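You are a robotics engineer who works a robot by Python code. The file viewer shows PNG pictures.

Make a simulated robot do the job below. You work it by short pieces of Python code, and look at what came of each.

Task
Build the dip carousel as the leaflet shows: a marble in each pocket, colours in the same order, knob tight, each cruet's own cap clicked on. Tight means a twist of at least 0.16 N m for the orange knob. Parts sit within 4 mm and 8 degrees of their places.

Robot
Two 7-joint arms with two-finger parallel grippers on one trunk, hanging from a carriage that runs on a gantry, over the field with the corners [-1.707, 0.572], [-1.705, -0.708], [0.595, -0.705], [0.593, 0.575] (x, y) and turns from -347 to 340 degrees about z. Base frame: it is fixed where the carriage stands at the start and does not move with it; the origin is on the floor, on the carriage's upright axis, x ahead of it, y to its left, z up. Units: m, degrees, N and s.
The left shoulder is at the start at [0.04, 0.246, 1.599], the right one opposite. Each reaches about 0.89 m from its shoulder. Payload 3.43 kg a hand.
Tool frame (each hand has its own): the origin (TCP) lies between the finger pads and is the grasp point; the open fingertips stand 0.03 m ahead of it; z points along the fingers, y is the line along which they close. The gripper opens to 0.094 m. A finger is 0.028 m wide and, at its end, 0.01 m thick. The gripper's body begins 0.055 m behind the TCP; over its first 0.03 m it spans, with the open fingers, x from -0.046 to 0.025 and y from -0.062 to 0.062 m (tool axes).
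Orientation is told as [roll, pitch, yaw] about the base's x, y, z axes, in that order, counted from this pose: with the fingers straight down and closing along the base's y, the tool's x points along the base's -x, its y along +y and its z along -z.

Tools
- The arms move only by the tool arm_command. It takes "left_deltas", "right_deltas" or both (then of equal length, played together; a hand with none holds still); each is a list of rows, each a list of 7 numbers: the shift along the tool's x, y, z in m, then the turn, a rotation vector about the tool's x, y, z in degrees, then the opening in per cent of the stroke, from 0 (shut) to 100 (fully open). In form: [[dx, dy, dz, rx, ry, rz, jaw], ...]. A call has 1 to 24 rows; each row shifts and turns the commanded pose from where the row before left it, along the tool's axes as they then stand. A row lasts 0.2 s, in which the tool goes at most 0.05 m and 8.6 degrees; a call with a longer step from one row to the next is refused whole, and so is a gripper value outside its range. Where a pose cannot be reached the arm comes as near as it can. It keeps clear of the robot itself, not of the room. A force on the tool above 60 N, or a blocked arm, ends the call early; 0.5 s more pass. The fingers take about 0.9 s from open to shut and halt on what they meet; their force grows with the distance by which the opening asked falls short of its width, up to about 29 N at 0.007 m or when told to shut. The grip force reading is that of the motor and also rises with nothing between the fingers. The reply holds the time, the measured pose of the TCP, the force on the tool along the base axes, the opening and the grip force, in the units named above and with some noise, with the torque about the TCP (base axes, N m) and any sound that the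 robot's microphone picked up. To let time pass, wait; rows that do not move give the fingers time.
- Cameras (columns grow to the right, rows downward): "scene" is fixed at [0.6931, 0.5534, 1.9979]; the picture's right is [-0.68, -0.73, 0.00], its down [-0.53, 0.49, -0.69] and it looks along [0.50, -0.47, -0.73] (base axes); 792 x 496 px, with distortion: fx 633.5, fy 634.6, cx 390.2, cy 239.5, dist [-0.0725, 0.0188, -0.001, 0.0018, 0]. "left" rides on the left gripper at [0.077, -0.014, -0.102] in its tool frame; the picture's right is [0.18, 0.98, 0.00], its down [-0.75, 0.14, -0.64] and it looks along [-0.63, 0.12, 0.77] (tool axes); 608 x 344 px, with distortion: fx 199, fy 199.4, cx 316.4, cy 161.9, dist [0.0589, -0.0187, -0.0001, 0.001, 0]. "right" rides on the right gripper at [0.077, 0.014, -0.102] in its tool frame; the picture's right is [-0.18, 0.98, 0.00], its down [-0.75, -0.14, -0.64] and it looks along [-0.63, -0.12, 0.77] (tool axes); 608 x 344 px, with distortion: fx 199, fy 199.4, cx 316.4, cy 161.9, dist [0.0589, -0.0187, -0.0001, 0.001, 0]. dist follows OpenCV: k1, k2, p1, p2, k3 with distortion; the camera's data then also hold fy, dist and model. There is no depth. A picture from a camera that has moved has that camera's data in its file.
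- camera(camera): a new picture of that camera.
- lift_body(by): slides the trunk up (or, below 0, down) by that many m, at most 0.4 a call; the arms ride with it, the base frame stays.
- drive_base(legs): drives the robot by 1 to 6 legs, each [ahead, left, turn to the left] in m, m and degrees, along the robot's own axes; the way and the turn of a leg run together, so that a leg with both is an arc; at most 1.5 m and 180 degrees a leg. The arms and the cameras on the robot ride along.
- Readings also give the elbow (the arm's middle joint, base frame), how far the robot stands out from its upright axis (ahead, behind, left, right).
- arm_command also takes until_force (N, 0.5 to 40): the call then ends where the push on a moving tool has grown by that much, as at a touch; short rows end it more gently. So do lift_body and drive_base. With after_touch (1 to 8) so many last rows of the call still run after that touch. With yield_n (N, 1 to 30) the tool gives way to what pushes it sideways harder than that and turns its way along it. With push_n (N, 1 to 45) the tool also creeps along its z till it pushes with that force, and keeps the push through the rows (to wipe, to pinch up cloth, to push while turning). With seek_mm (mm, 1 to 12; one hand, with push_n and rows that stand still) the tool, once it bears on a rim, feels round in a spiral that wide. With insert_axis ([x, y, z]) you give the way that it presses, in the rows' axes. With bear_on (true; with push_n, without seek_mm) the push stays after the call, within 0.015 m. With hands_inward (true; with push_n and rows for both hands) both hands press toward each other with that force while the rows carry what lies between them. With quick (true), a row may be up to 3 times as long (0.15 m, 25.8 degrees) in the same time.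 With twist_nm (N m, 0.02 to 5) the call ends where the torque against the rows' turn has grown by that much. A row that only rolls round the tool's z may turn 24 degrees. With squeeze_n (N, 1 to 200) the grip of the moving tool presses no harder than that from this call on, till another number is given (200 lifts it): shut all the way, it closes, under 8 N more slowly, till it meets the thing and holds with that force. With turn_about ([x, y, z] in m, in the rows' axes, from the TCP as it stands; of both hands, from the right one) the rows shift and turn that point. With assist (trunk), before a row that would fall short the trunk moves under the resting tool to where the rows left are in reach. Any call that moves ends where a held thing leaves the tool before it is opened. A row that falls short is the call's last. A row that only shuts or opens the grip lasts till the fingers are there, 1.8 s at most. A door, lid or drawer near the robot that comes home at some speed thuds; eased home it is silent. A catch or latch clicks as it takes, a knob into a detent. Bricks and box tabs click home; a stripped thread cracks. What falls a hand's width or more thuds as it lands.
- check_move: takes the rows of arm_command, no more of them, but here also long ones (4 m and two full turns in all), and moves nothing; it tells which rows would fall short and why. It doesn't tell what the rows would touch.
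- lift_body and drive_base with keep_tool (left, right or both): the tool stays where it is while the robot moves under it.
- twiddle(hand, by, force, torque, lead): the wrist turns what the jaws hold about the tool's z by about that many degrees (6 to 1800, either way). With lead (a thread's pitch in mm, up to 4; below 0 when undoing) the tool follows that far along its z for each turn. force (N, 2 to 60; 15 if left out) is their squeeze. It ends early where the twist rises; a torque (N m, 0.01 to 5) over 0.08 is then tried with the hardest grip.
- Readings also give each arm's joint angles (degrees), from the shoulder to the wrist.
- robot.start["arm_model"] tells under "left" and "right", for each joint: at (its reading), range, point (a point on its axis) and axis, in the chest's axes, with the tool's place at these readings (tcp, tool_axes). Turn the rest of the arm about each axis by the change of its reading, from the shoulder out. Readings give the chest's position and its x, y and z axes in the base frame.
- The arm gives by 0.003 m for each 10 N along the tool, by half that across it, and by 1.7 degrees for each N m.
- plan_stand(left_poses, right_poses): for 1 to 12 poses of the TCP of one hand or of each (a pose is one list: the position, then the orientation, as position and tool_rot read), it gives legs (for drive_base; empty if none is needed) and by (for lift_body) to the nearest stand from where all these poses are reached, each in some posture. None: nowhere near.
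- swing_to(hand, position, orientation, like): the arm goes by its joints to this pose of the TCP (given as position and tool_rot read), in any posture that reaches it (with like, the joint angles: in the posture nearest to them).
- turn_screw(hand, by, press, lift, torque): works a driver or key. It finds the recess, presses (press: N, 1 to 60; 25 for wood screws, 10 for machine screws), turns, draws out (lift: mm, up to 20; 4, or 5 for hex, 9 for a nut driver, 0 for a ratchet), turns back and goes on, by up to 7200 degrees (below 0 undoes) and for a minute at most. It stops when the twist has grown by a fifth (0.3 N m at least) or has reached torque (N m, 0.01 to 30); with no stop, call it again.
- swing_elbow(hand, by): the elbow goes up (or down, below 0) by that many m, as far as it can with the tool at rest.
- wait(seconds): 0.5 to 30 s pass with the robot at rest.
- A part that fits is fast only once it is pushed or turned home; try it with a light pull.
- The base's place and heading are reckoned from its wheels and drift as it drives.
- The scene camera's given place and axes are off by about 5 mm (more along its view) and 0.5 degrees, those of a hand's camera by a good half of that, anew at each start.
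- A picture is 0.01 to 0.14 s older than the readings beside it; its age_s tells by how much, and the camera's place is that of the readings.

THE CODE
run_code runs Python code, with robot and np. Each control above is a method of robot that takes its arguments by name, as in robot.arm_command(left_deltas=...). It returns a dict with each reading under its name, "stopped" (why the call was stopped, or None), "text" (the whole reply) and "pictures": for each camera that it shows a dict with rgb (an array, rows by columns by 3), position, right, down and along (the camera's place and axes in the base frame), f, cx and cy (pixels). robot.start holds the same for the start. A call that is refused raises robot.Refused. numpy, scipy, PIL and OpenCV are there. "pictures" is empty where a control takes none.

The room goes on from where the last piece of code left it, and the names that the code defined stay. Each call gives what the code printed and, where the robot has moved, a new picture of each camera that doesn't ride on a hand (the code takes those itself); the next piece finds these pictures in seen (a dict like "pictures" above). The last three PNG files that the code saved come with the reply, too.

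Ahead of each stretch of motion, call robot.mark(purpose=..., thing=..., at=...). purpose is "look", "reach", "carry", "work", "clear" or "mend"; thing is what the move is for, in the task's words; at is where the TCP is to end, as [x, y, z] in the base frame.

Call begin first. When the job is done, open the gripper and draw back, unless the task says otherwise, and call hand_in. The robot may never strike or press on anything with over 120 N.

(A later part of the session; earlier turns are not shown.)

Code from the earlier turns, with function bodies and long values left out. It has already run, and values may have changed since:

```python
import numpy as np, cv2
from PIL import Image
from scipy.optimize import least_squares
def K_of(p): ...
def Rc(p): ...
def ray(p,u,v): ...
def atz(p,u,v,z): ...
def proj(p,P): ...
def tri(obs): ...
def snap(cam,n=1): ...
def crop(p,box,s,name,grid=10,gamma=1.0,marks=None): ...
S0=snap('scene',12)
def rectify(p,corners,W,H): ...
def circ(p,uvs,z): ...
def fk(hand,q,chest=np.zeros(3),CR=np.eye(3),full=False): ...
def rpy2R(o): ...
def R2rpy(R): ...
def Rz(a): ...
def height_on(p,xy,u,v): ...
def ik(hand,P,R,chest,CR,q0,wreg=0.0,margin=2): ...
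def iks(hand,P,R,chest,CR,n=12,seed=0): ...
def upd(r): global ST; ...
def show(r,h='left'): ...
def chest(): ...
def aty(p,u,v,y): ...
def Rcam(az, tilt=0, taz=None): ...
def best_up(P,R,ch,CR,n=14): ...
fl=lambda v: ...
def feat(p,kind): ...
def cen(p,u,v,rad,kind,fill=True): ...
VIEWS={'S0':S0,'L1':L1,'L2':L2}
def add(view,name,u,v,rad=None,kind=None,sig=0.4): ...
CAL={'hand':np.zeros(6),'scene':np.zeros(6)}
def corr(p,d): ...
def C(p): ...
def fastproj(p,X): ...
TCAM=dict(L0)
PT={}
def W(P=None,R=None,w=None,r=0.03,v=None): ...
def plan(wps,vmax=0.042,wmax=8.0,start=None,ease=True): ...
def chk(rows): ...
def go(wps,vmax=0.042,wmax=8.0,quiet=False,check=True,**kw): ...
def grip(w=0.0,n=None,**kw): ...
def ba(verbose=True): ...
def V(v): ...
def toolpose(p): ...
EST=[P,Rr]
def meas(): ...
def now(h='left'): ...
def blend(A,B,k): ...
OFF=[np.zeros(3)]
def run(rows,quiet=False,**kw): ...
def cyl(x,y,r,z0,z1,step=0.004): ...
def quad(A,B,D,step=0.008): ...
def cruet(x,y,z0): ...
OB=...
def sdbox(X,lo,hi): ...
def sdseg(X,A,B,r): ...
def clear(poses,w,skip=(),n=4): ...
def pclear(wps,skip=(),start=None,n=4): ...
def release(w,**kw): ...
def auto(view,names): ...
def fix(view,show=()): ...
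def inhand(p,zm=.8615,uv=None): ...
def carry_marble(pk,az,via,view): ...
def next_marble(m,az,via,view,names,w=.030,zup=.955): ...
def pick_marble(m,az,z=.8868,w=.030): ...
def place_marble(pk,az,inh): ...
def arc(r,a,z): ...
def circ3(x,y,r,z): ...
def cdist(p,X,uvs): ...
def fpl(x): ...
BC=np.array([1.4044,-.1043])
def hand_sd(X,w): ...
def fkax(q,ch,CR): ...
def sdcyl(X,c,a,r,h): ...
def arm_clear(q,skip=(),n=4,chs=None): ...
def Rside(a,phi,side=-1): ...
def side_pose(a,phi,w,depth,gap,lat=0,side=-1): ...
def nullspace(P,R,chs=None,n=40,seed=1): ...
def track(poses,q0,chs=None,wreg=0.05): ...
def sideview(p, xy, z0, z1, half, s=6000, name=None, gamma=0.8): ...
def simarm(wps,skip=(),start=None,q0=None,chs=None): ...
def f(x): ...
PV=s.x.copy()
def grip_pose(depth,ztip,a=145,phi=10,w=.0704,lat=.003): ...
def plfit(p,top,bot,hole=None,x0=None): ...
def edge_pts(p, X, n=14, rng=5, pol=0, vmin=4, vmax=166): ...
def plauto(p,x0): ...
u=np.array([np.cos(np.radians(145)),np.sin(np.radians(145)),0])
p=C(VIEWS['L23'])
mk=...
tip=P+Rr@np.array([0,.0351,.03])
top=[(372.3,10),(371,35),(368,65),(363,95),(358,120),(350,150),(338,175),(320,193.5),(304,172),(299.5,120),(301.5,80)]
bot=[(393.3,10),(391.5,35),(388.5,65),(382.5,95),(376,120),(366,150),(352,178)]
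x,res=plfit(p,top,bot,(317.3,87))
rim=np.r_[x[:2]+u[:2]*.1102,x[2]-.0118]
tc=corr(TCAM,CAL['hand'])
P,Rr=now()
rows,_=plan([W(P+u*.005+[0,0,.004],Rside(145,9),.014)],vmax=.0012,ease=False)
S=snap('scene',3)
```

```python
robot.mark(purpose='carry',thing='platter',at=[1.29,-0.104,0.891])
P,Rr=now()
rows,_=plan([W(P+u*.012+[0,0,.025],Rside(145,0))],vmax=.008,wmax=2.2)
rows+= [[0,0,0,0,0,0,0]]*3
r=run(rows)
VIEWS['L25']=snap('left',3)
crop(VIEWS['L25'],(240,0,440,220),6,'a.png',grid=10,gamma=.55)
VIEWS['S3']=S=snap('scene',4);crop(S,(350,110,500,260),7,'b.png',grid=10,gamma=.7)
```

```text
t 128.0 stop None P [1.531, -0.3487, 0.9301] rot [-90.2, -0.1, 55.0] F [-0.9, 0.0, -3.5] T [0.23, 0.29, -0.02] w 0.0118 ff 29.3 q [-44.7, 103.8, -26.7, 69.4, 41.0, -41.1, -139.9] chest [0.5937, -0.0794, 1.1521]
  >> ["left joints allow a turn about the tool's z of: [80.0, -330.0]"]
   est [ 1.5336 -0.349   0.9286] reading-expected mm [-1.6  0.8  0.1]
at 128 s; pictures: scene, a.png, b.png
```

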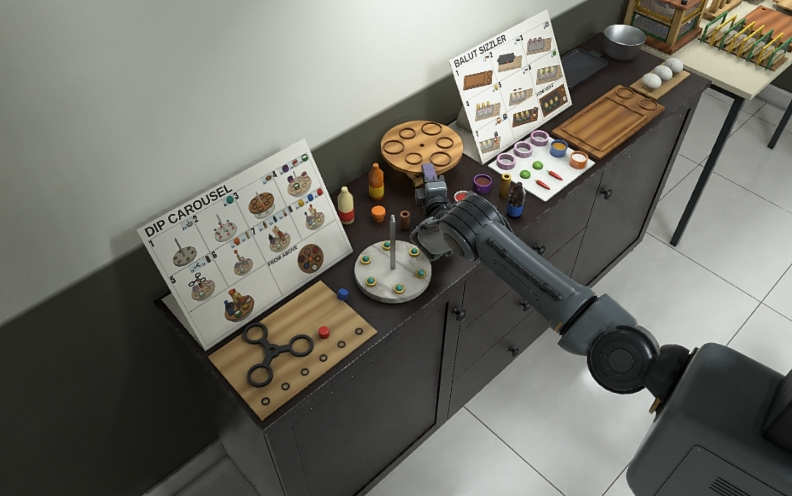

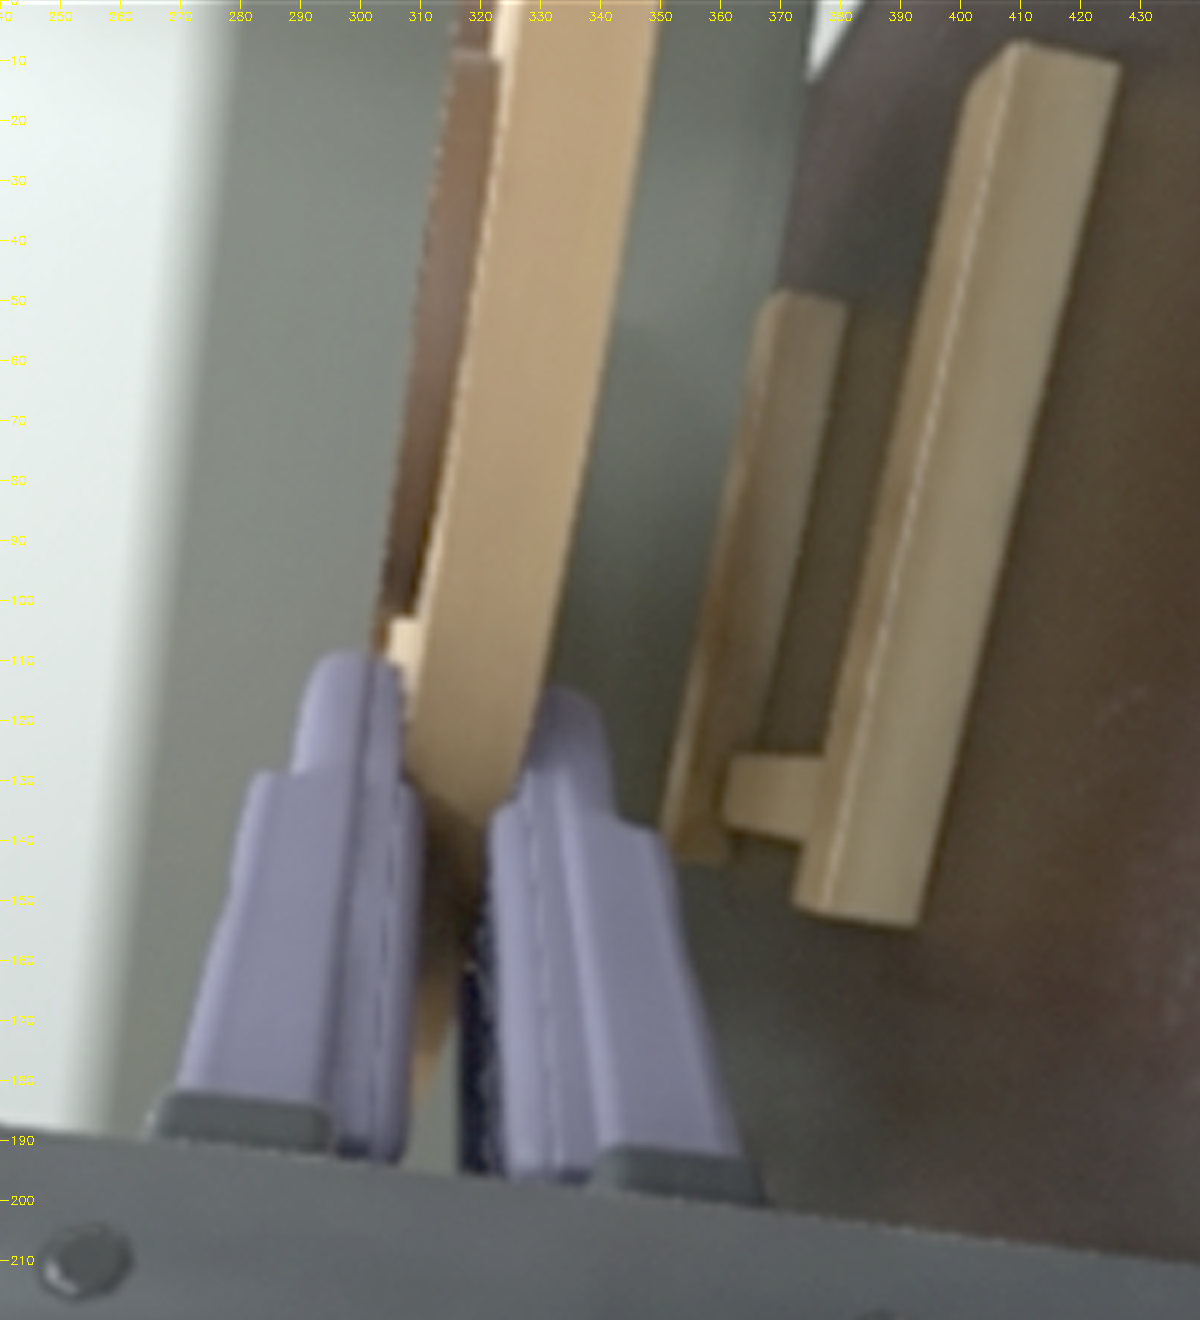

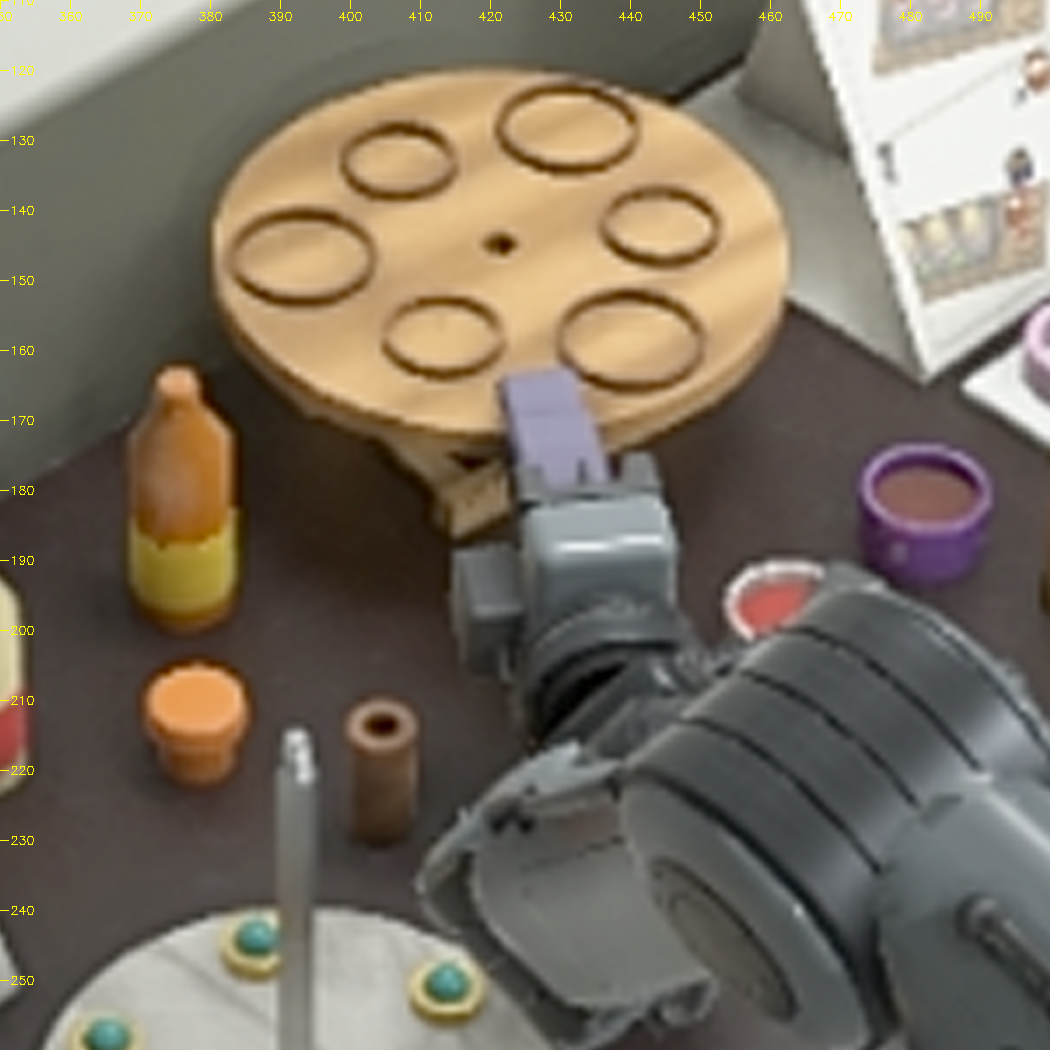

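```python
Image.fromarray(np.hstack([sideview(V('L2'),BC,.99,1.055,.02,14000),sideview(V('S0'),BC,.99,1.055,.02,14000)])).save('a.png')
def holepx(S,u,v,rad=4.5):
    g=S['rgb'].astype(float)[...,:2].mean(2); y,x=np.mgrid[int(v)-7:int(v)+9,int(u)-7:int(u)+9]; G=g[y,x]
    for it in range(3):
        d=np.hypot(x-u,y-v); bg=np.median(G[(d>rad)&(d<rad+2)]); w=np.clip(bg*.93-G,0,None)*(d<rad); u,v=(w*x).sum()/w.sum(),(w*y).sum()/w.sum()
    return u,v
uv=holepx(VIEWS['S3'],421.3,144.8); print(uv, holepx(S0,420.4,160.5))
P,Rr=toolpose(C(VIEWS['L25'])); M=meas(); print(P,M[0]+OFF[0])
P=(P+M[0]+OFF[0])/2
X=atz(V('S0'),*uv,P[2]+.005); HOLE=Rr.T@(X-P); print(X,HOLE)
HOLE=np.array([HOLE[0],0,HOLE[2]])
def pl_pose(c,g,pitch=0):
    R=Rside(g,pitch); return np.array(c)-R@HOLE,R
EST[:]=[P,Rr]; c0=P+Rr@HOLE
OBp=OB.pop('platter')
wps=[W(*pl_pose([c0[0]-.02,c0[1]+.005,1.06],152),r=.05),W(*pl_pose([1.49,-.25,1.08],172),r=.08),W(*pl_pose([BC[0],BC[1],1.078],180),r=.01),W(*pl_pose([BC[0],BC[1],1.06],180),v=.012)]
print(pclear(wps)); tr=simarm(wps+[W(*pl_pose([BC[0],BC[1],.891],180))]); print([t[0].round(0) for t in tr[::5]])
rows,ps=plan(wps,.025,5)
def plclear(ps):
    out={}
    for P_,R_ in ps:
        for k,X in OB.items(): out[k]=min(out.get(k,1),round(float(sdcyl(X,P_+R_@HOLE,R_[:,1],.1105,.007).min()),4))
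    return sorted((v,k) for k,v in out.items())[:4]
print(plclear(ps),len(rows)); print(chk(plan(wps+[W(*pl_pose([BC[0],BC[1],.891],180))])[0]))
print(clear([pl_pose([BC[0],BC[1],.891],180)],.02))
```

```text
(np.float64(421.33443934438714), np.float64(144.84127366794925)) (np.float64(420.19220870007314), np.float64(160.57947793206444))
[ 1.5312 -0.3495  0.9292] [ 1.5325 -0.3484  0.9287]
[ 1.6235 -0.414   0.934 ] [ 0.0008 -0.0049  0.1123]
[(0.0203, 'brown', 'body', 0), (0.0271, 'yelcap', 'body', 0), (0.0347, 'white', 'body', 0), (0.0454, 'green', 'body', 0)]
arm (0.0336, 'post', 'j5', 0) max err 2.1 end q [  72.  112. -123.  125.  -62. -111.  -72.]
[array([ -40.,  106.,  -32.,   72.,   39.,  -43., -138.]), array([ -13.,  125.,  -51.,   94.,   21.,  -52., -126.]), array([  12.,  131.,  -60.,  119.,   -4.,  -70., -120.]), array([  30.,  138.,  -74.,  137.,  -14.,  -81., -116.]), array([ 75., 133., -92., 142., -81., -94., -83.]), array([  72.,  117., -117.,  129.,  -67., -109.,  -74.])]
[(0.014, 'post'), (0.0304, 'cr_yel'), (0.0388, 'leaf2'), (0.071, 'white')] 21
every row is in reach
[(0.001, 'base', 'tip', 0), (0.0158, 'marbles', 'tip', 0), (0.0749, 'post', 'tip', 0), (0.1443, 'bluecap', 'tip', 0)]
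at 128 s; pictures: scene, a.png
```

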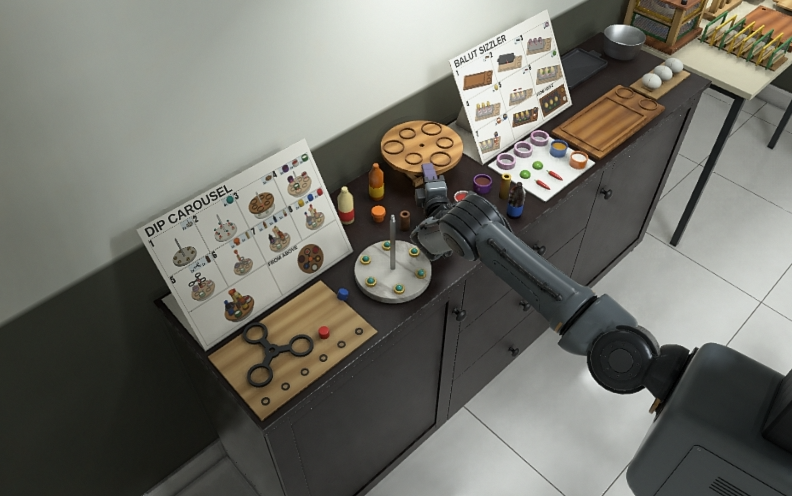

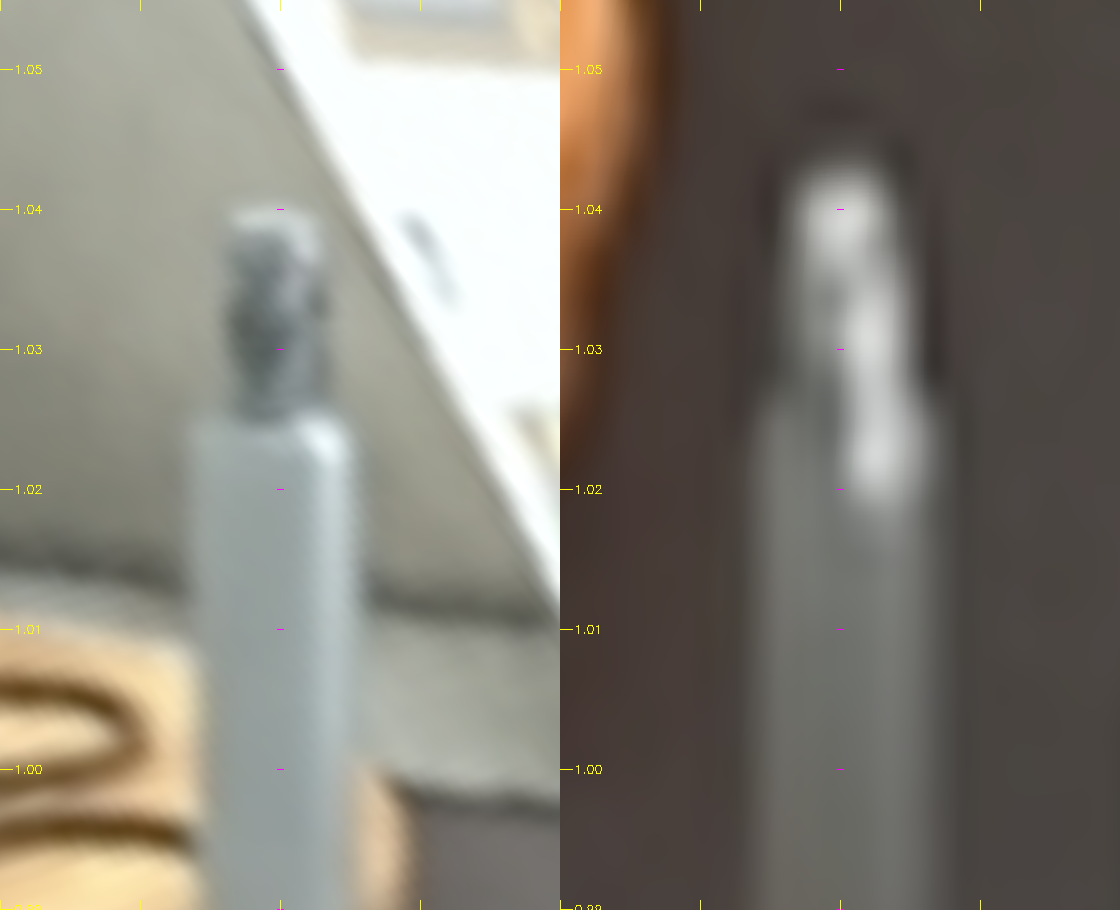

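```python
r=run(rows+[[0,0,0,0,0,0,0]]*3)
VIEWS['L26']=snap('left',4); VIEWS['S4']=S=snap('scene',6)
p=C(VIEWS['L26']); P,Rr=toolpose(p); print(P,R2rpy(Rr),'hole',P+Rr@HOLE)
mk=fastproj(p,np.array([[*BC,z] for z in np.arange(.87,1.04,.01)]))
crop(VIEWS['L26'],(250,0,608,230),4,'a.png',grid=10,gamma=.7,marks=mk)
zt=P[2]+.005
mk=fastproj(V('S0'),np.array([[*BC,zt]])); print(mk)
crop(S,(330,150,480,310),7,'b.png',grid=10,gamma=.8,marks=mk)
```

```text
t 134.1 stop None P [1.2923, -0.102, 1.0627] rot [-90.2, 0.1, 90.2] F [0.4, 0.2, -2.5] T [-0.01, 0.37, 0.01] w 0.0118 ff 29.0 q [59.7, 135.7, -84.0, 143.4, -66.7, -89.8, -86.8] chest [0.5938, -0.0796, 1.1519]
  >> ["left joints allow a turn about the tool's z of: [90.0, -260.0]"]
   est [ 1.2926 -0.103   1.0604] reading-expected mm [1.7 1.8 1.3]
[ 1.2922 -0.1026  1.0626] [-90.195    0.3648  90.3015] hole [ 1.4046 -0.1028  1.0629]
[[392.0546 205.7702]]
at 134 s; pictures: scene, a.png, b.png
```

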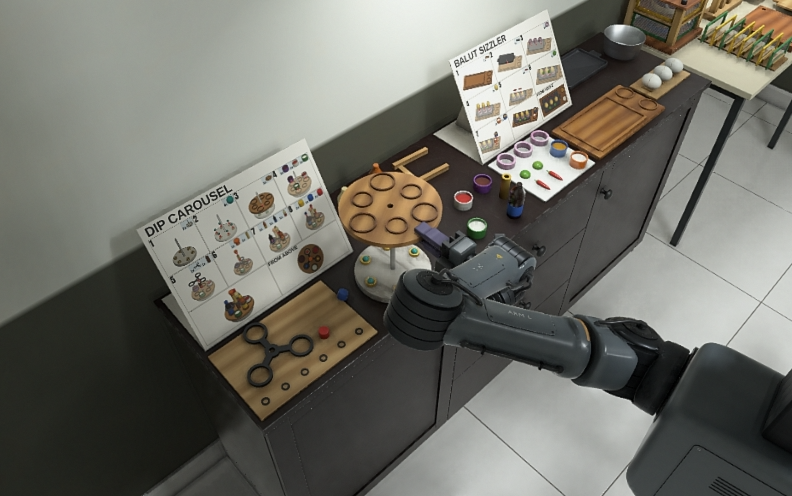

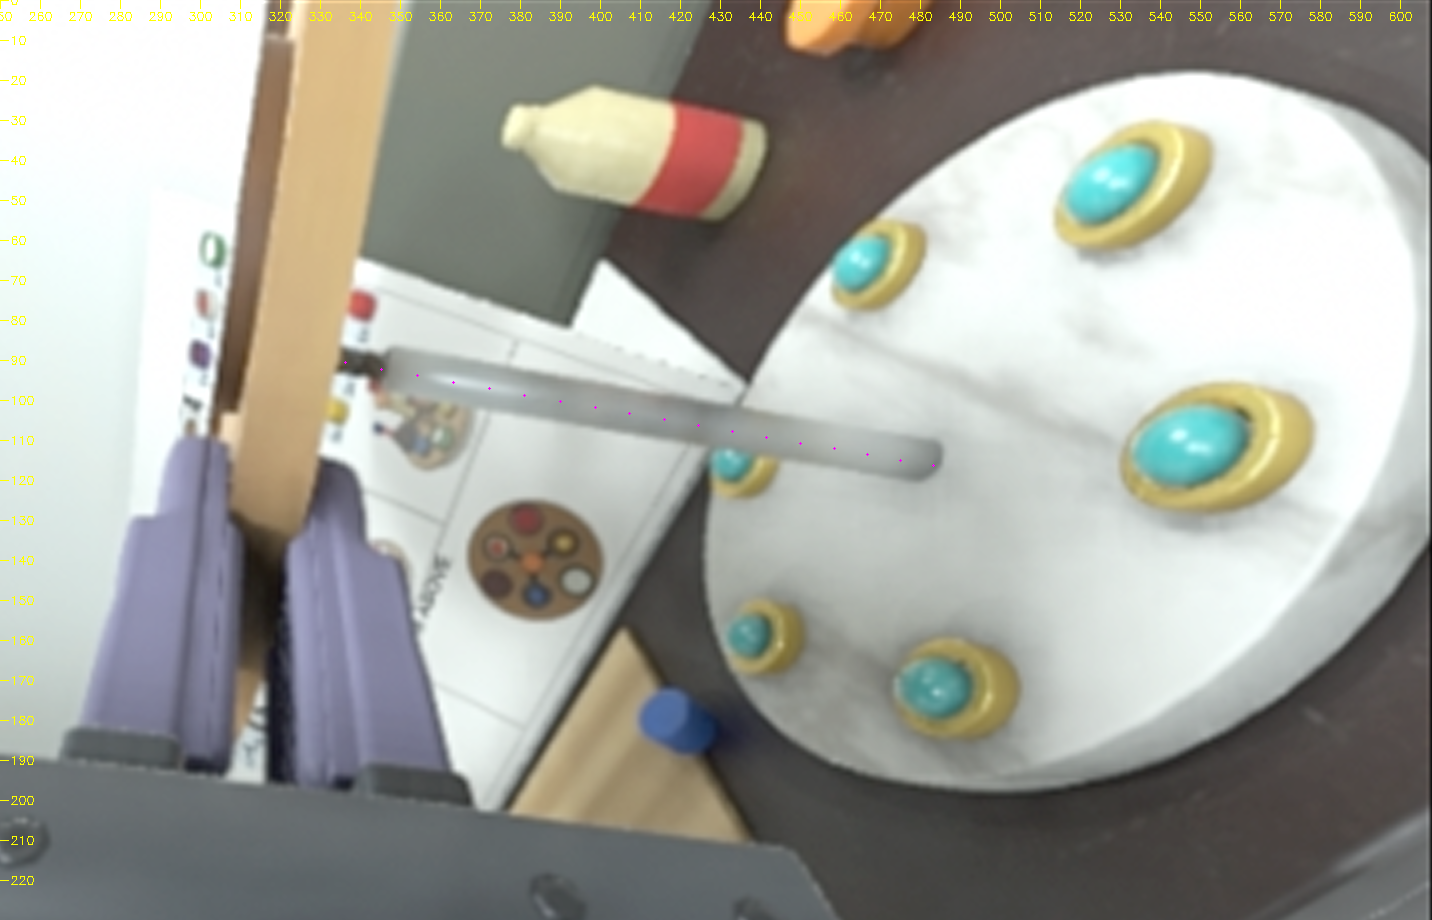

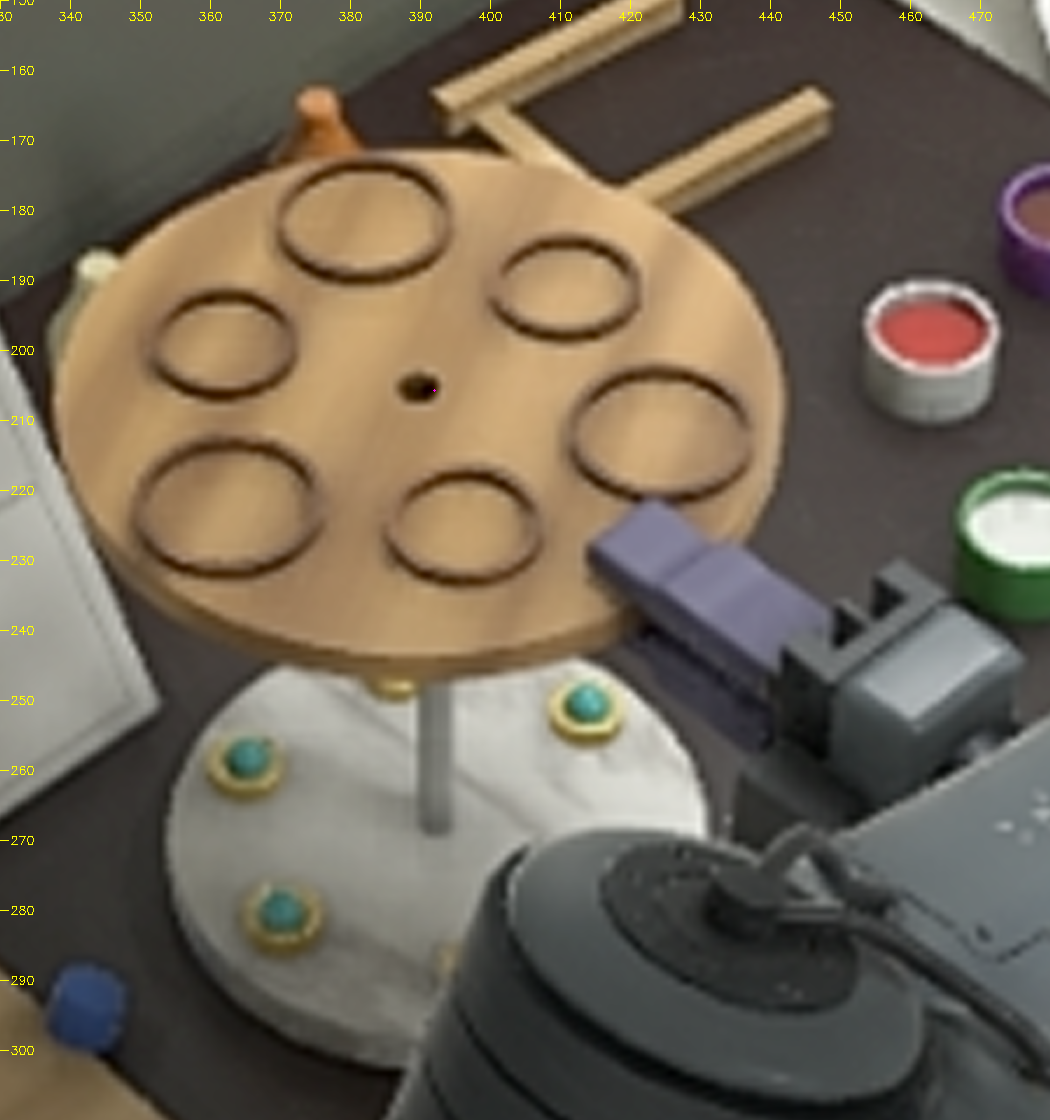

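```python
def pnp(p,X,uv,sig=.4,ps=.003,pr=.3,extra=None):
    X=np.array(X);uv=np.array(uv,float)
    def f(d):
        q=corr(p,d); r=[((fastproj(q,X)-uv)/sig).ravel(),d[:3]/ps,d[3:]/np.radians(pr)]
        if extra: r.append(extra(q))
        return np.concatenate(r)
    s=least_squares(f,np.zeros(6),x_scale=1e-3); print('pnp',(s.x[:3]*1000).round(1),np.degrees(s.x[3:]).round(2),(s.fun[:2*len(X)]*sig).round(1), s.fun[2*len(X)+6:].round(1)); return corr(p,s.x)
def postedges(p,us,v0,rng=9):
    g=p['rgb'].astype(float).mean(2); out=[]
    for u,v in zip(us,v0):
        col=cv2.resize(g[int(v)-rng:int(v)+rng+1,u-1:u+2].mean(1)[:,None],(1,(2*rng+1)*10),interpolation=cv2.INTER_CUBIC)[:,0]; d=np.abs(np.gradient(col)); m=len(d)//2
        a=np.argmax(d[:m-25]);b=m+25+np.argmax(d[m+25:]); out.append((u,int(v)-rng+((a+b)/2+.5)/10-.5,(b-a)/10))
    return out
pe=postedges(p,[352,385,410,445,465,478],[92,98,102,108,112,114]); print(pe)
crop(VIEWS['L26'],(295,0,375,200),7,'a.png',grid=10,gamma=1)
line=np.array([[*BC,z] for z in np.linspace(.86,1.04,50)])
q=pnp(p,[PT['p-151'],PT['p149'],PT['p89'],PT['p-90'],PT['p-31'],PT['cr_red'],PT['leafR'],PT['bluecap']],[(549,113.3),(486,172),(439,159),(529.5,47.2),(467.3,66),(377.5,31.5),(437.5,96),(415.5,179.7)],sig=.8,extra=lambda q:cdist(q,line,[e[:2] for e in pe])/.3)
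P,Rr=toolpose(q); print(P,R2rpy(Rr),'post in tool',Rr.T@(np.r_[BC,P[2]]-P))
uv=holepx(VIEWS['S4'],389.7,205.4,5); print(uv)
for dz in(.004,.005,.006): X=atz(V('S0'),*uv,P[2]+dz); print(X,Rr.T@(X-P))
# ring A radius from earlier side views
for v,a,b in [('L22',(345,13),(334,105.3)),('L23',(350,16.7),(337,112.3)),('L26',(319,9.5),(307,103))]:
    tc=corr(TCAM,CAL['hand']); d1=ray(tc,*a);d2=ray(tc,*b); print(v,np.degrees(np.arctan2(-d1[0],d1[2])),np.degrees(np.arctan2(-d2[0],d2[2])),tc['position'])
RG={}
for nm,u,v in [('A',424.2,212.3),('b',410.7,191.3),('B',382,181.8),('c',362,199.2),('C',362.8,222.6),('a',396.2,225.4)]:
    Y=atz(V('S0'),u,v,P[2]+.007); d=Y[:2]-X[:2]; print(nm,np.hypot(*d).round(4),np.degrees(np.arctan2(d[1],d[0])).round(1))
```

```text
[(352, np.float64(93.05), np.float64(12.2)), (385, np.float64(98.95), np.float64(12.0)), (410, np.float64(103.1), np.float64(11.9)), (445, np.float64(109.0), np.float64(11.9)), (465, np.float64(112.5), np.float64(11.1)), (478, np.float64(114.5), np.float64(11.1))]
pnp [ 2.7  0.4 -0.5] [ 0.18 -0.12 -0.18] [ 0.6 -1.1 -0.2  0.4  0.5  0.3 -0.7 -0.6  0.1  0.7  0.9 -0.6 -0.7  0.8  0.4 -1.2] [-0.2 -0.3  0.3  0.4 -0.   0.5]
[ 1.2913 -0.1028  1.0595] [-89.9554   0.3094  90.4458] post in tool [ 0.0024 -0.0001  0.1131]
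(np.float64(389.8273730596293), np.float64(205.45997627189615))
[ 1.4114 -0.1043  1.0635] [ 0.0025 -0.0041  0.1201]
[ 1.4106 -0.1036  1.0645] [ 0.0018 -0.0051  0.1193]
[ 1.4099 -0.1029  1.0655] [ 0.0011 -0.0061  0.1185]
L22 2.810767143787588 23.139484625213978 [ 0.076  -0.0118 -0.0988]
L23 3.25419197097736 24.84797163312836 [ 0.076  -0.0118 -0.0988]
L26 3.228062487730939 23.743380102476078 [ 0.076  -0.0118 -0.0988]
A 0.0751 -149.9
b 0.062 -89.5
B 0.0756 -29.7
c 0.0623 29.8
C 0.0757 89.9
a 0.0612 149.5
at 134 s; pictures: a.png
```

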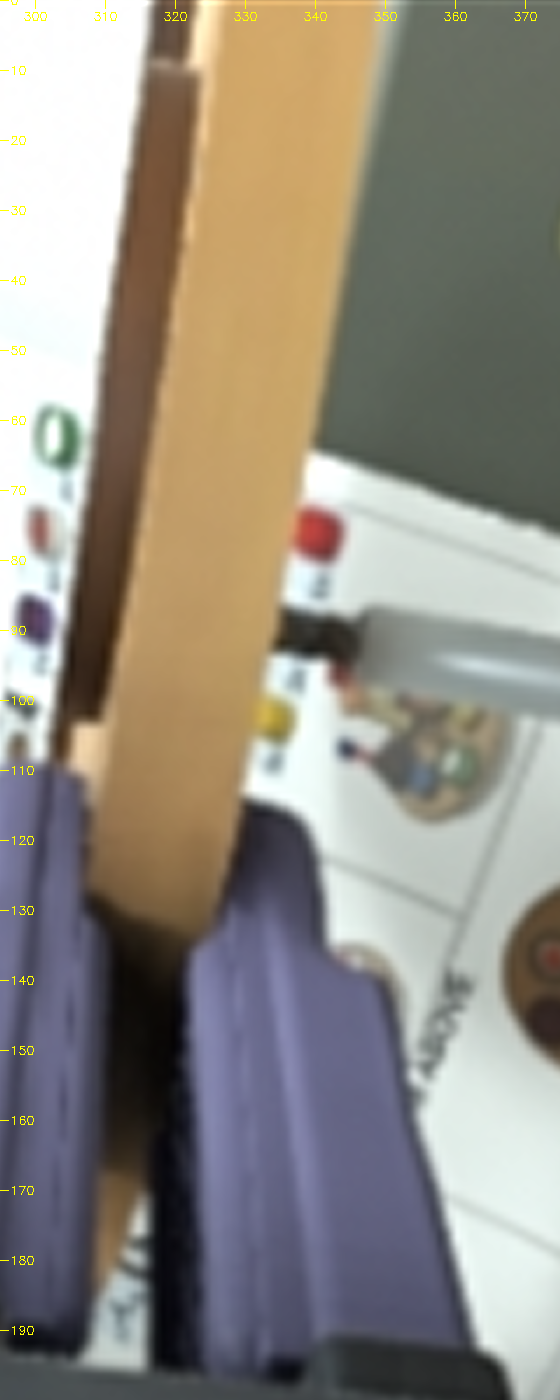

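```python
HOLE=np.array([.0017,0,.1195]); EST[:]=[P,Rr]
OFF[0]=P-meas()[0]; print('OFF',OFF[0])
R180=Rside(180,0)
w1=[W(*pl_pose([BC[0],BC[1],1.049],180))]
rows,_=plan(w1,vmax=.006); print(chk(rows)); print(chk(plan(w1+[W(*pl_pose([BC[0],BC[1],.891],180))],vmax=.012)[0]))
r=run(rows+[[0,0,0,0,0,0,0]]*2,until_force=2.5)
def look_platter(name):
    VIEWS['L'+name]=snap('left',3); S=snap('scene',5); p=C(VIEWS['L'+name]); P,Rr=toolpose(p)
    z=meas()[0][2]+OFF[0][2]+.0055
    u0,v0=fastproj(V('S0'),np.r_[BC,z])[0]; uv=holepx(S,u0,v0,5); X=atz(V('S0'),*uv,z); print('scene: hole',np.round(uv,2),'post line',round(u0,2),round(v0,2),'hole-post mm',((X[:2]-BC)*1000).round(1))
    U=fastproj(p,np.array([[*BC,zz] for zz in np.linspace(.87,1.03,100)])); us=[u for u in (352,385,410,445) if u<U[0,0]-8 and u>U[-1,0]+3]
    pe=postedges(p,us,[np.interp(u,U[::-1,0],U[::-1,1]) for u in us]); tc=corr(TCAM,CAL['hand'])
    b=[np.arctan2(-ray(tc,u,v)[0],ray(tc,u,v)[2]) for u,v,w in pe]; d=HOLE-tc['position']; b0=np.arctan2(-d[0],d[2])
    print('hand: post bearing minus hole bearing, mm (+ = post to the left)',[round((x-b0)*np.hypot(d[0],d[2])*1000,1) for x in b])
    crop(S,(u0-25,v0-20,u0+25,v0+20),14,'b.png',grid=10,gamma=.8,marks=[(u0,v0)])
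    crop(VIEWS['L'+name],(270,40,400,160),7,'a.png',grid=10)
look_platter('27')
```

```text
OFF [-0.001  -0.0008 -0.0032]
every row is in reach
every row is in reach
t 135.5 stop None P [1.2868, -0.1018, 1.0514] rot [-90.1, -0.3, 89.7] F [-0.5, -0.3, -4.1] T [0.03, 0.37, -0.02] w 0.0118 ff 28.6 q [59.1, 134.8, -86.4, 143.8, -65.8, -92.1, -86.1] chest [0.5938, -0.0796, 1.1519]
  >> ["left joints allow a turn about the tool's z of: [90.0, -260.0]"]
   est [ 1.2852 -0.1026  1.0488] reading-expected mm [ 0.9 -0.  -0.8]
scene: hole [392.15 210.74] post line 392.08 210.47 hole-post mm [-0.7  0.5]
hand: post bearing minus hole bearing, mm (+ = post to the left) [np.float64(0.6), np.float64(-0.0), np.float64(-0.2), np.float64(-0.3)]
at 136 s; pictures: scene, b.png, a.png
```

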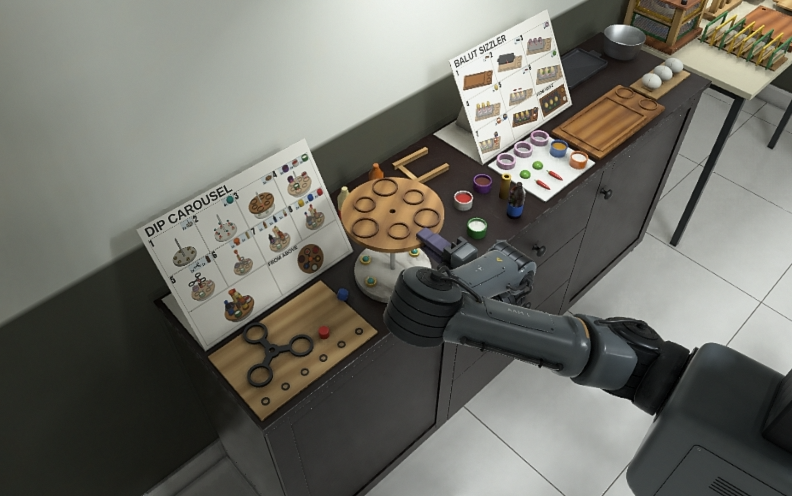

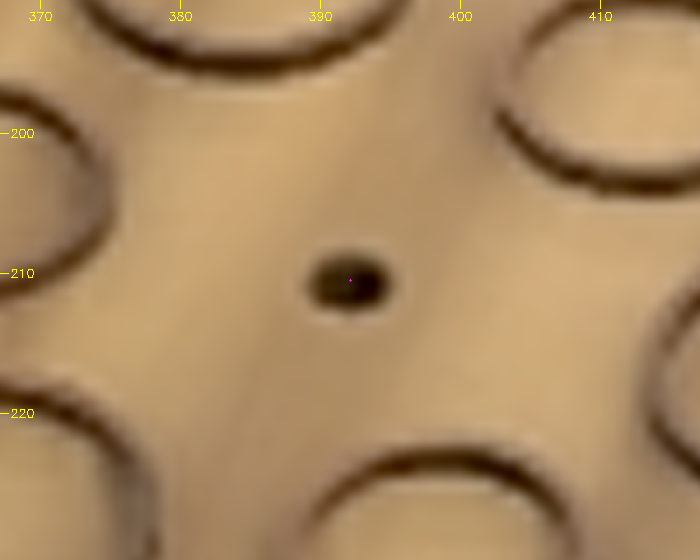

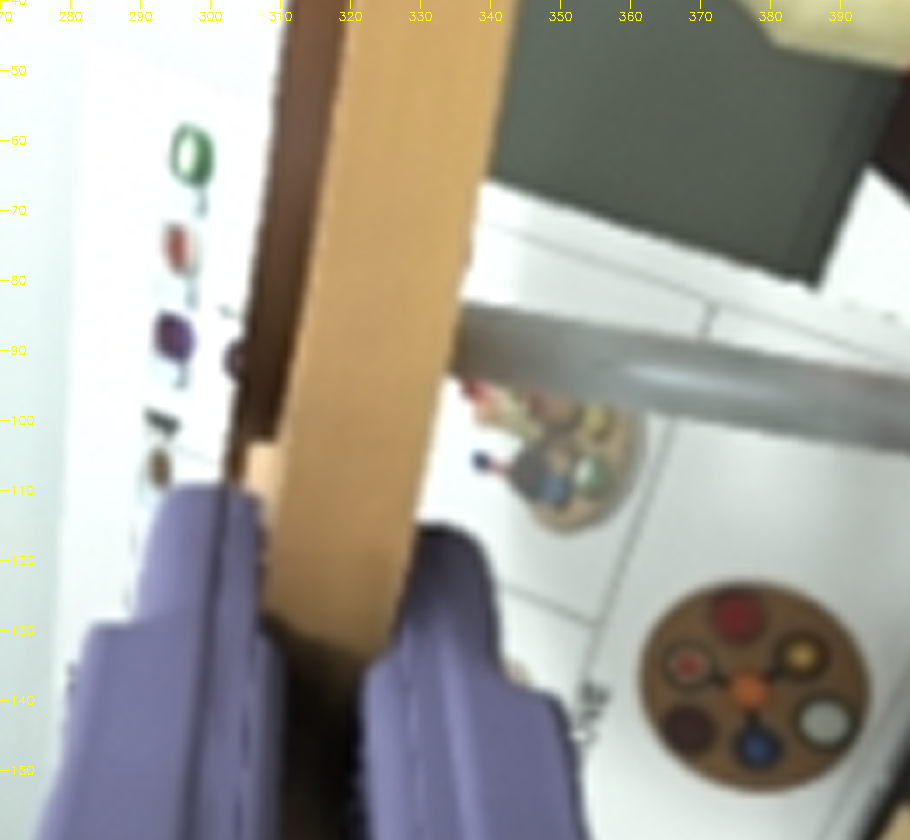

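```python
P,Rr=now()
rows,_=plan([W([P[0],P[1],1.010])],vmax=.004,ease=False)
r=run(rows,until_force=3)
look_platter('28')
```

```text
t 137.8 stop stopped in row 9 (left hand): the force on the tool changed by as much as was asked; the commanded pose now lies on the row's line, as far along as the tool got P [1.2849, -0.1028, 1.0221] rot [-90.1, -0.3, 89.7] F [0.5, -0.5, -3.5] T [-0.02, 0.37, 0.01] w 0.0118 ff 29.0 q [57.9, 130.8, -91.6, 141.7, -63.4, -96.9, -84.2] chest [0.5938, -0.0796, 1.1519]
  >> ["left joints allow a turn about the tool's z of: [90.0, -260.0]", "stopped in row 9 (left hand): the force on the tool changed by as much as was asked; the commanded pose now lies on the row's line, as far along as the tool got"]
   est [ 1.2839 -0.1036  1.0189] reading-expected mm [-1.3 -1.   8.9]
scene: hole [391.81 220.01] post line 392.15 220.2 hole-post mm [0.9 0.1]
hand: post bearing minus hole bearing, mm (+ = post to the left) [np.float64(0.2), np.float64(0.4), np.float64(1.8)]
at 138 s; pictures: scene, b.png, a.png
```

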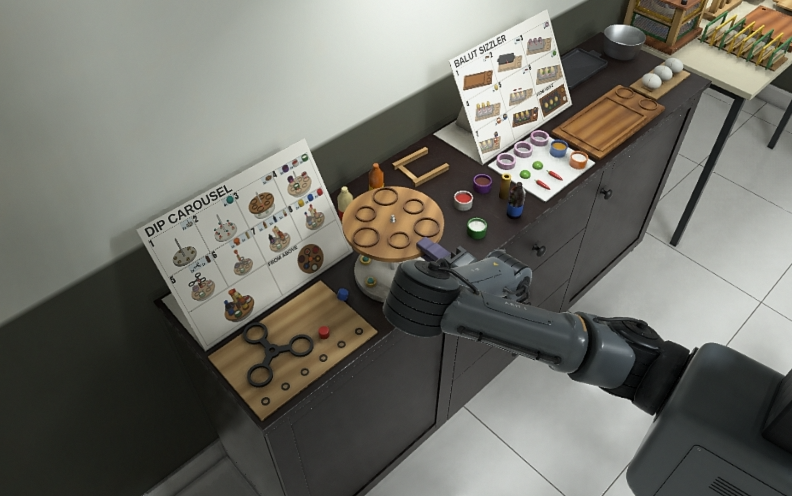

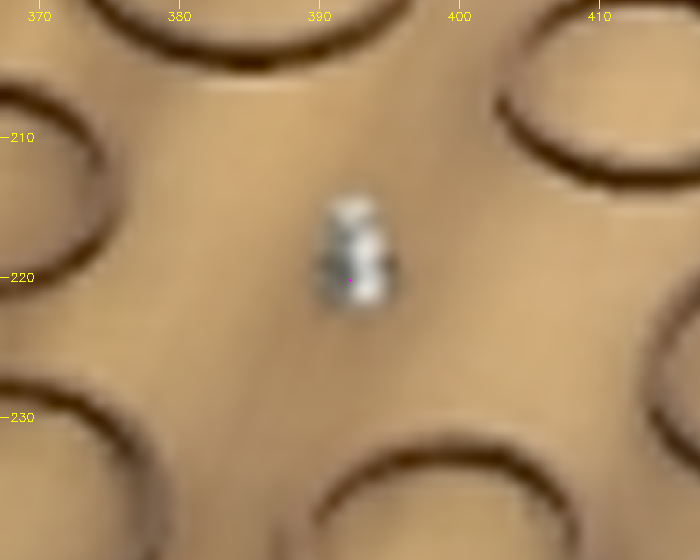

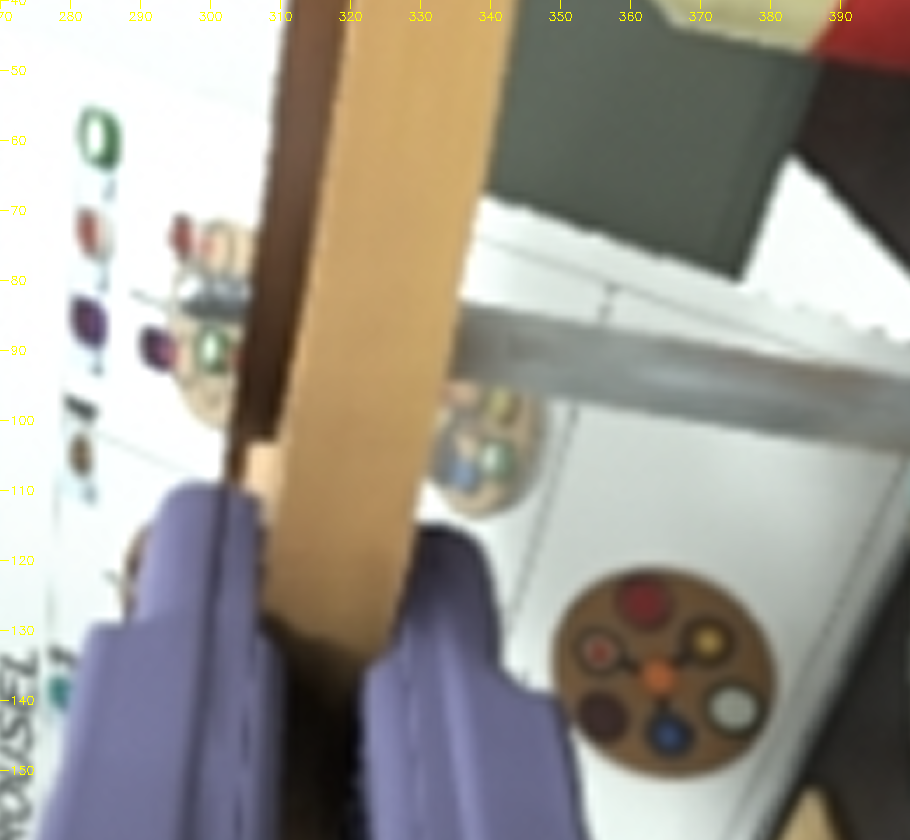

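```python
P,Rr=now()
rows,_=plan([W([P[0],P[1],0.96])],vmax=.006,ease=False)
r=run(rows,yield_n=2,until_force=8)
r=upd(robot.wait(seconds=.5)); show(r)
look_platter('29')
```

```text
t 140.6 stop None P [1.2855, -0.1021, 0.9636] rot [-90.2, -0.4, 89.7] F [-0.6, 1.1, -3.4] T [-0.02, 0.35, -0.01] w 0.0118 ff 29.0 q [55.0, 121.5, -101.4, 135.7, -58.0, -104.9, -79.5] chest [0.5937, -0.0796, 1.1519]
  >> ["left joints allow a turn about the tool's z of: [90.0, -50.0]"]
   est [ 1.2845 -0.1029  0.9604] reading-expected mm [0.6 0.7 0.4]
t 141.1 stop None P [1.2855, -0.1022, 0.9638] rot [-90.0, -0.4, 89.7] F [0.7, 0.2, -2.3] T [0.02, 0.35, -0.01] w 0.0118 ff 29.5 q [54.9, 121.5, -101.4, 135.7, -58.1, -104.9, -79.5] chest [0.5938, -0.0796, 1.1519]
scene: hole [391.73 238.08] post line 392.26 238.67 hole-post mm [ 2.1 -0.4]
hand: post bearing minus hole bearing, mm (+ = post to the left) [np.float64(-0.8), np.float64(-0.9)]
at 141 s; pictures: scene, b.png, a.png
```

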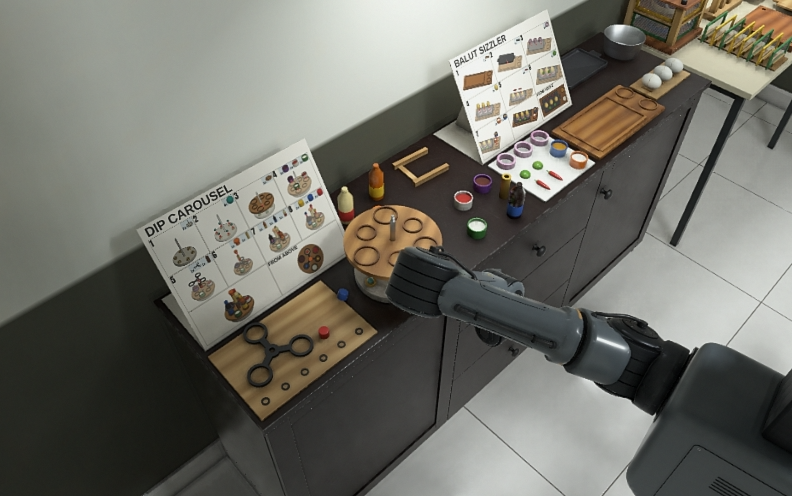

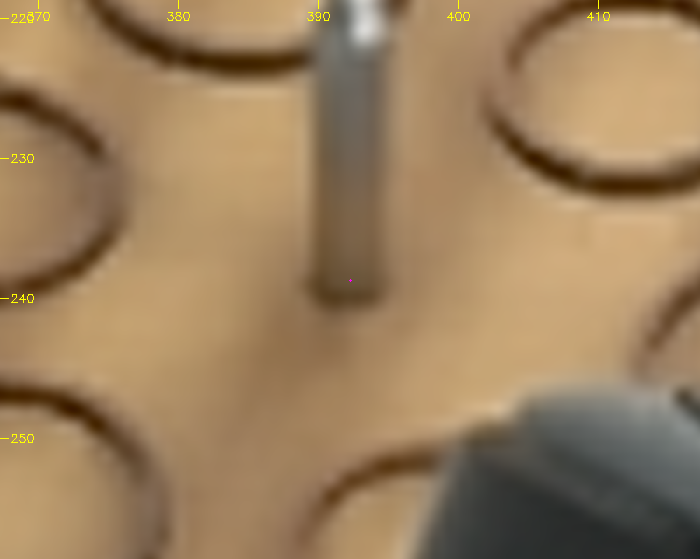

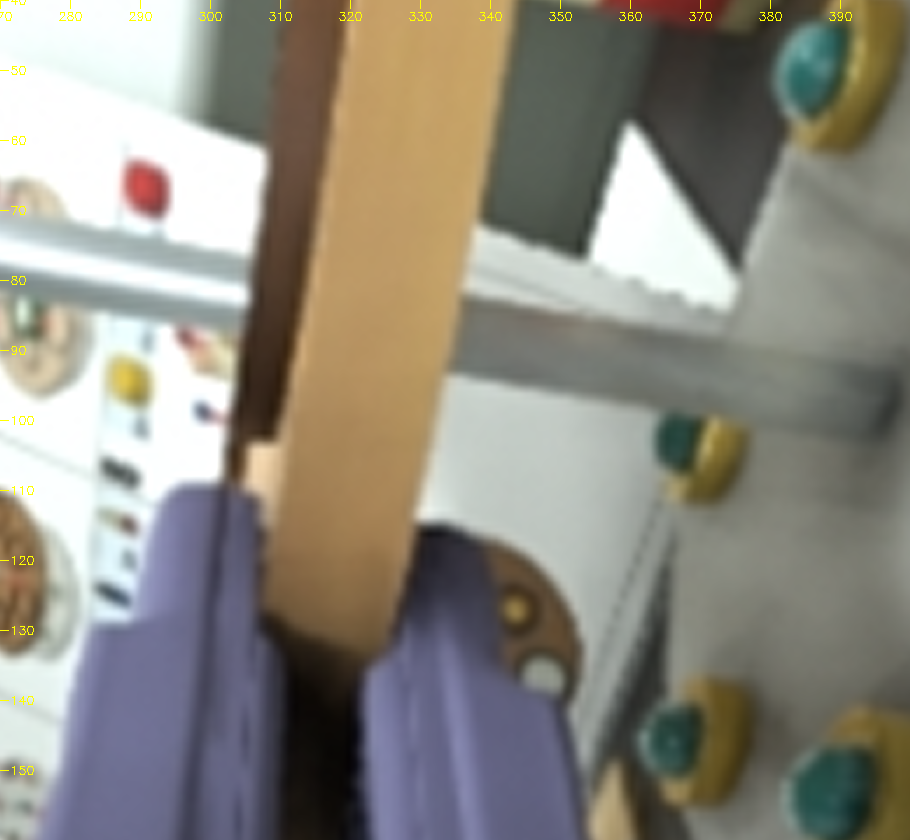

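```python
P,Rr=now()
rows,_=plan([W([P[0],P[1],0.901])],vmax=.006,ease=False); print(chk(rows))
r=run(rows,yield_n=2,until_force=8)
if not r['stopped']:
    P,Rr=now()
    rows,_=plan([W([P[0],P[1],0.886])],vmax=.002,ease=False)
    r=run(rows,until_force=3)
r=upd(robot.wait(seconds=.5)); show(r)
VIEWS['L30']=snap('left',3);crop(VIEWS['L30'],(250,0,450,200),6,'a.png',grid=10,gamma=.6)
```

```text
every row is in reach
t 143.9 stop None P [1.2857, -0.1003, 0.9048] rot [-90.5, -0.4, 89.4] F [-0.7, 0.1, -2.8] T [0.02, 0.3, -0.13] w 0.0118 ff 29.5 q [52.7, 111.4, -109.7, 128.1, -51.2, -109.7, -76.1] chest [0.5938, -0.0797, 1.1519]
  >> ["left joints allow a turn about the tool's z of: [100.0, -40.0]"]
   est [ 1.2847 -0.1011  0.9016] reading-expected mm [0.2 1.8 0.6]
t 145.0 stop stopped in row 3 (left hand): the force on the tool changed by as much as was asked; the commanded pose now lies on the row's line, as far along as the tool got P [1.287, -0.1017, 0.9032] rot [-90.2, -0.4, 89.6] F [-0.8, 0.0, -3.9] T [0.0, 0.37, 0.04] w 0.0118 ff 28.4 q [52.9, 111.1, -110.0, 127.9, -50.6, -109.6, -76.7] chest [0.5937, -0.0795, 1.1519]
  >> ["left joints allow a turn about the tool's z of: [100.0, -40.0]", "stopped in row 3 (left hand): the force on the tool changed by as much as was asked; the commanded pose now lies on the row's line, as far along as the tool got"]
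   est [ 1.286  -0.1025  0.9   ] reading-expected mm [ 1.3 -1.4 14. ]
t 145.5 stop None P [1.2866, -0.1021, 0.9025] rot [-90.2, -0.4, 89.5] F [-0.1, 0.7, -2.7] T [0.0, 0.35, 0.0] w 0.0118 ff 28.6 q [52.7, 111.1, -110.0, 127.8, -50.7, -109.7, -76.3] chest [0.5938, -0.0796, 1.152]
at 145 s; pictures: scene, a.png
```

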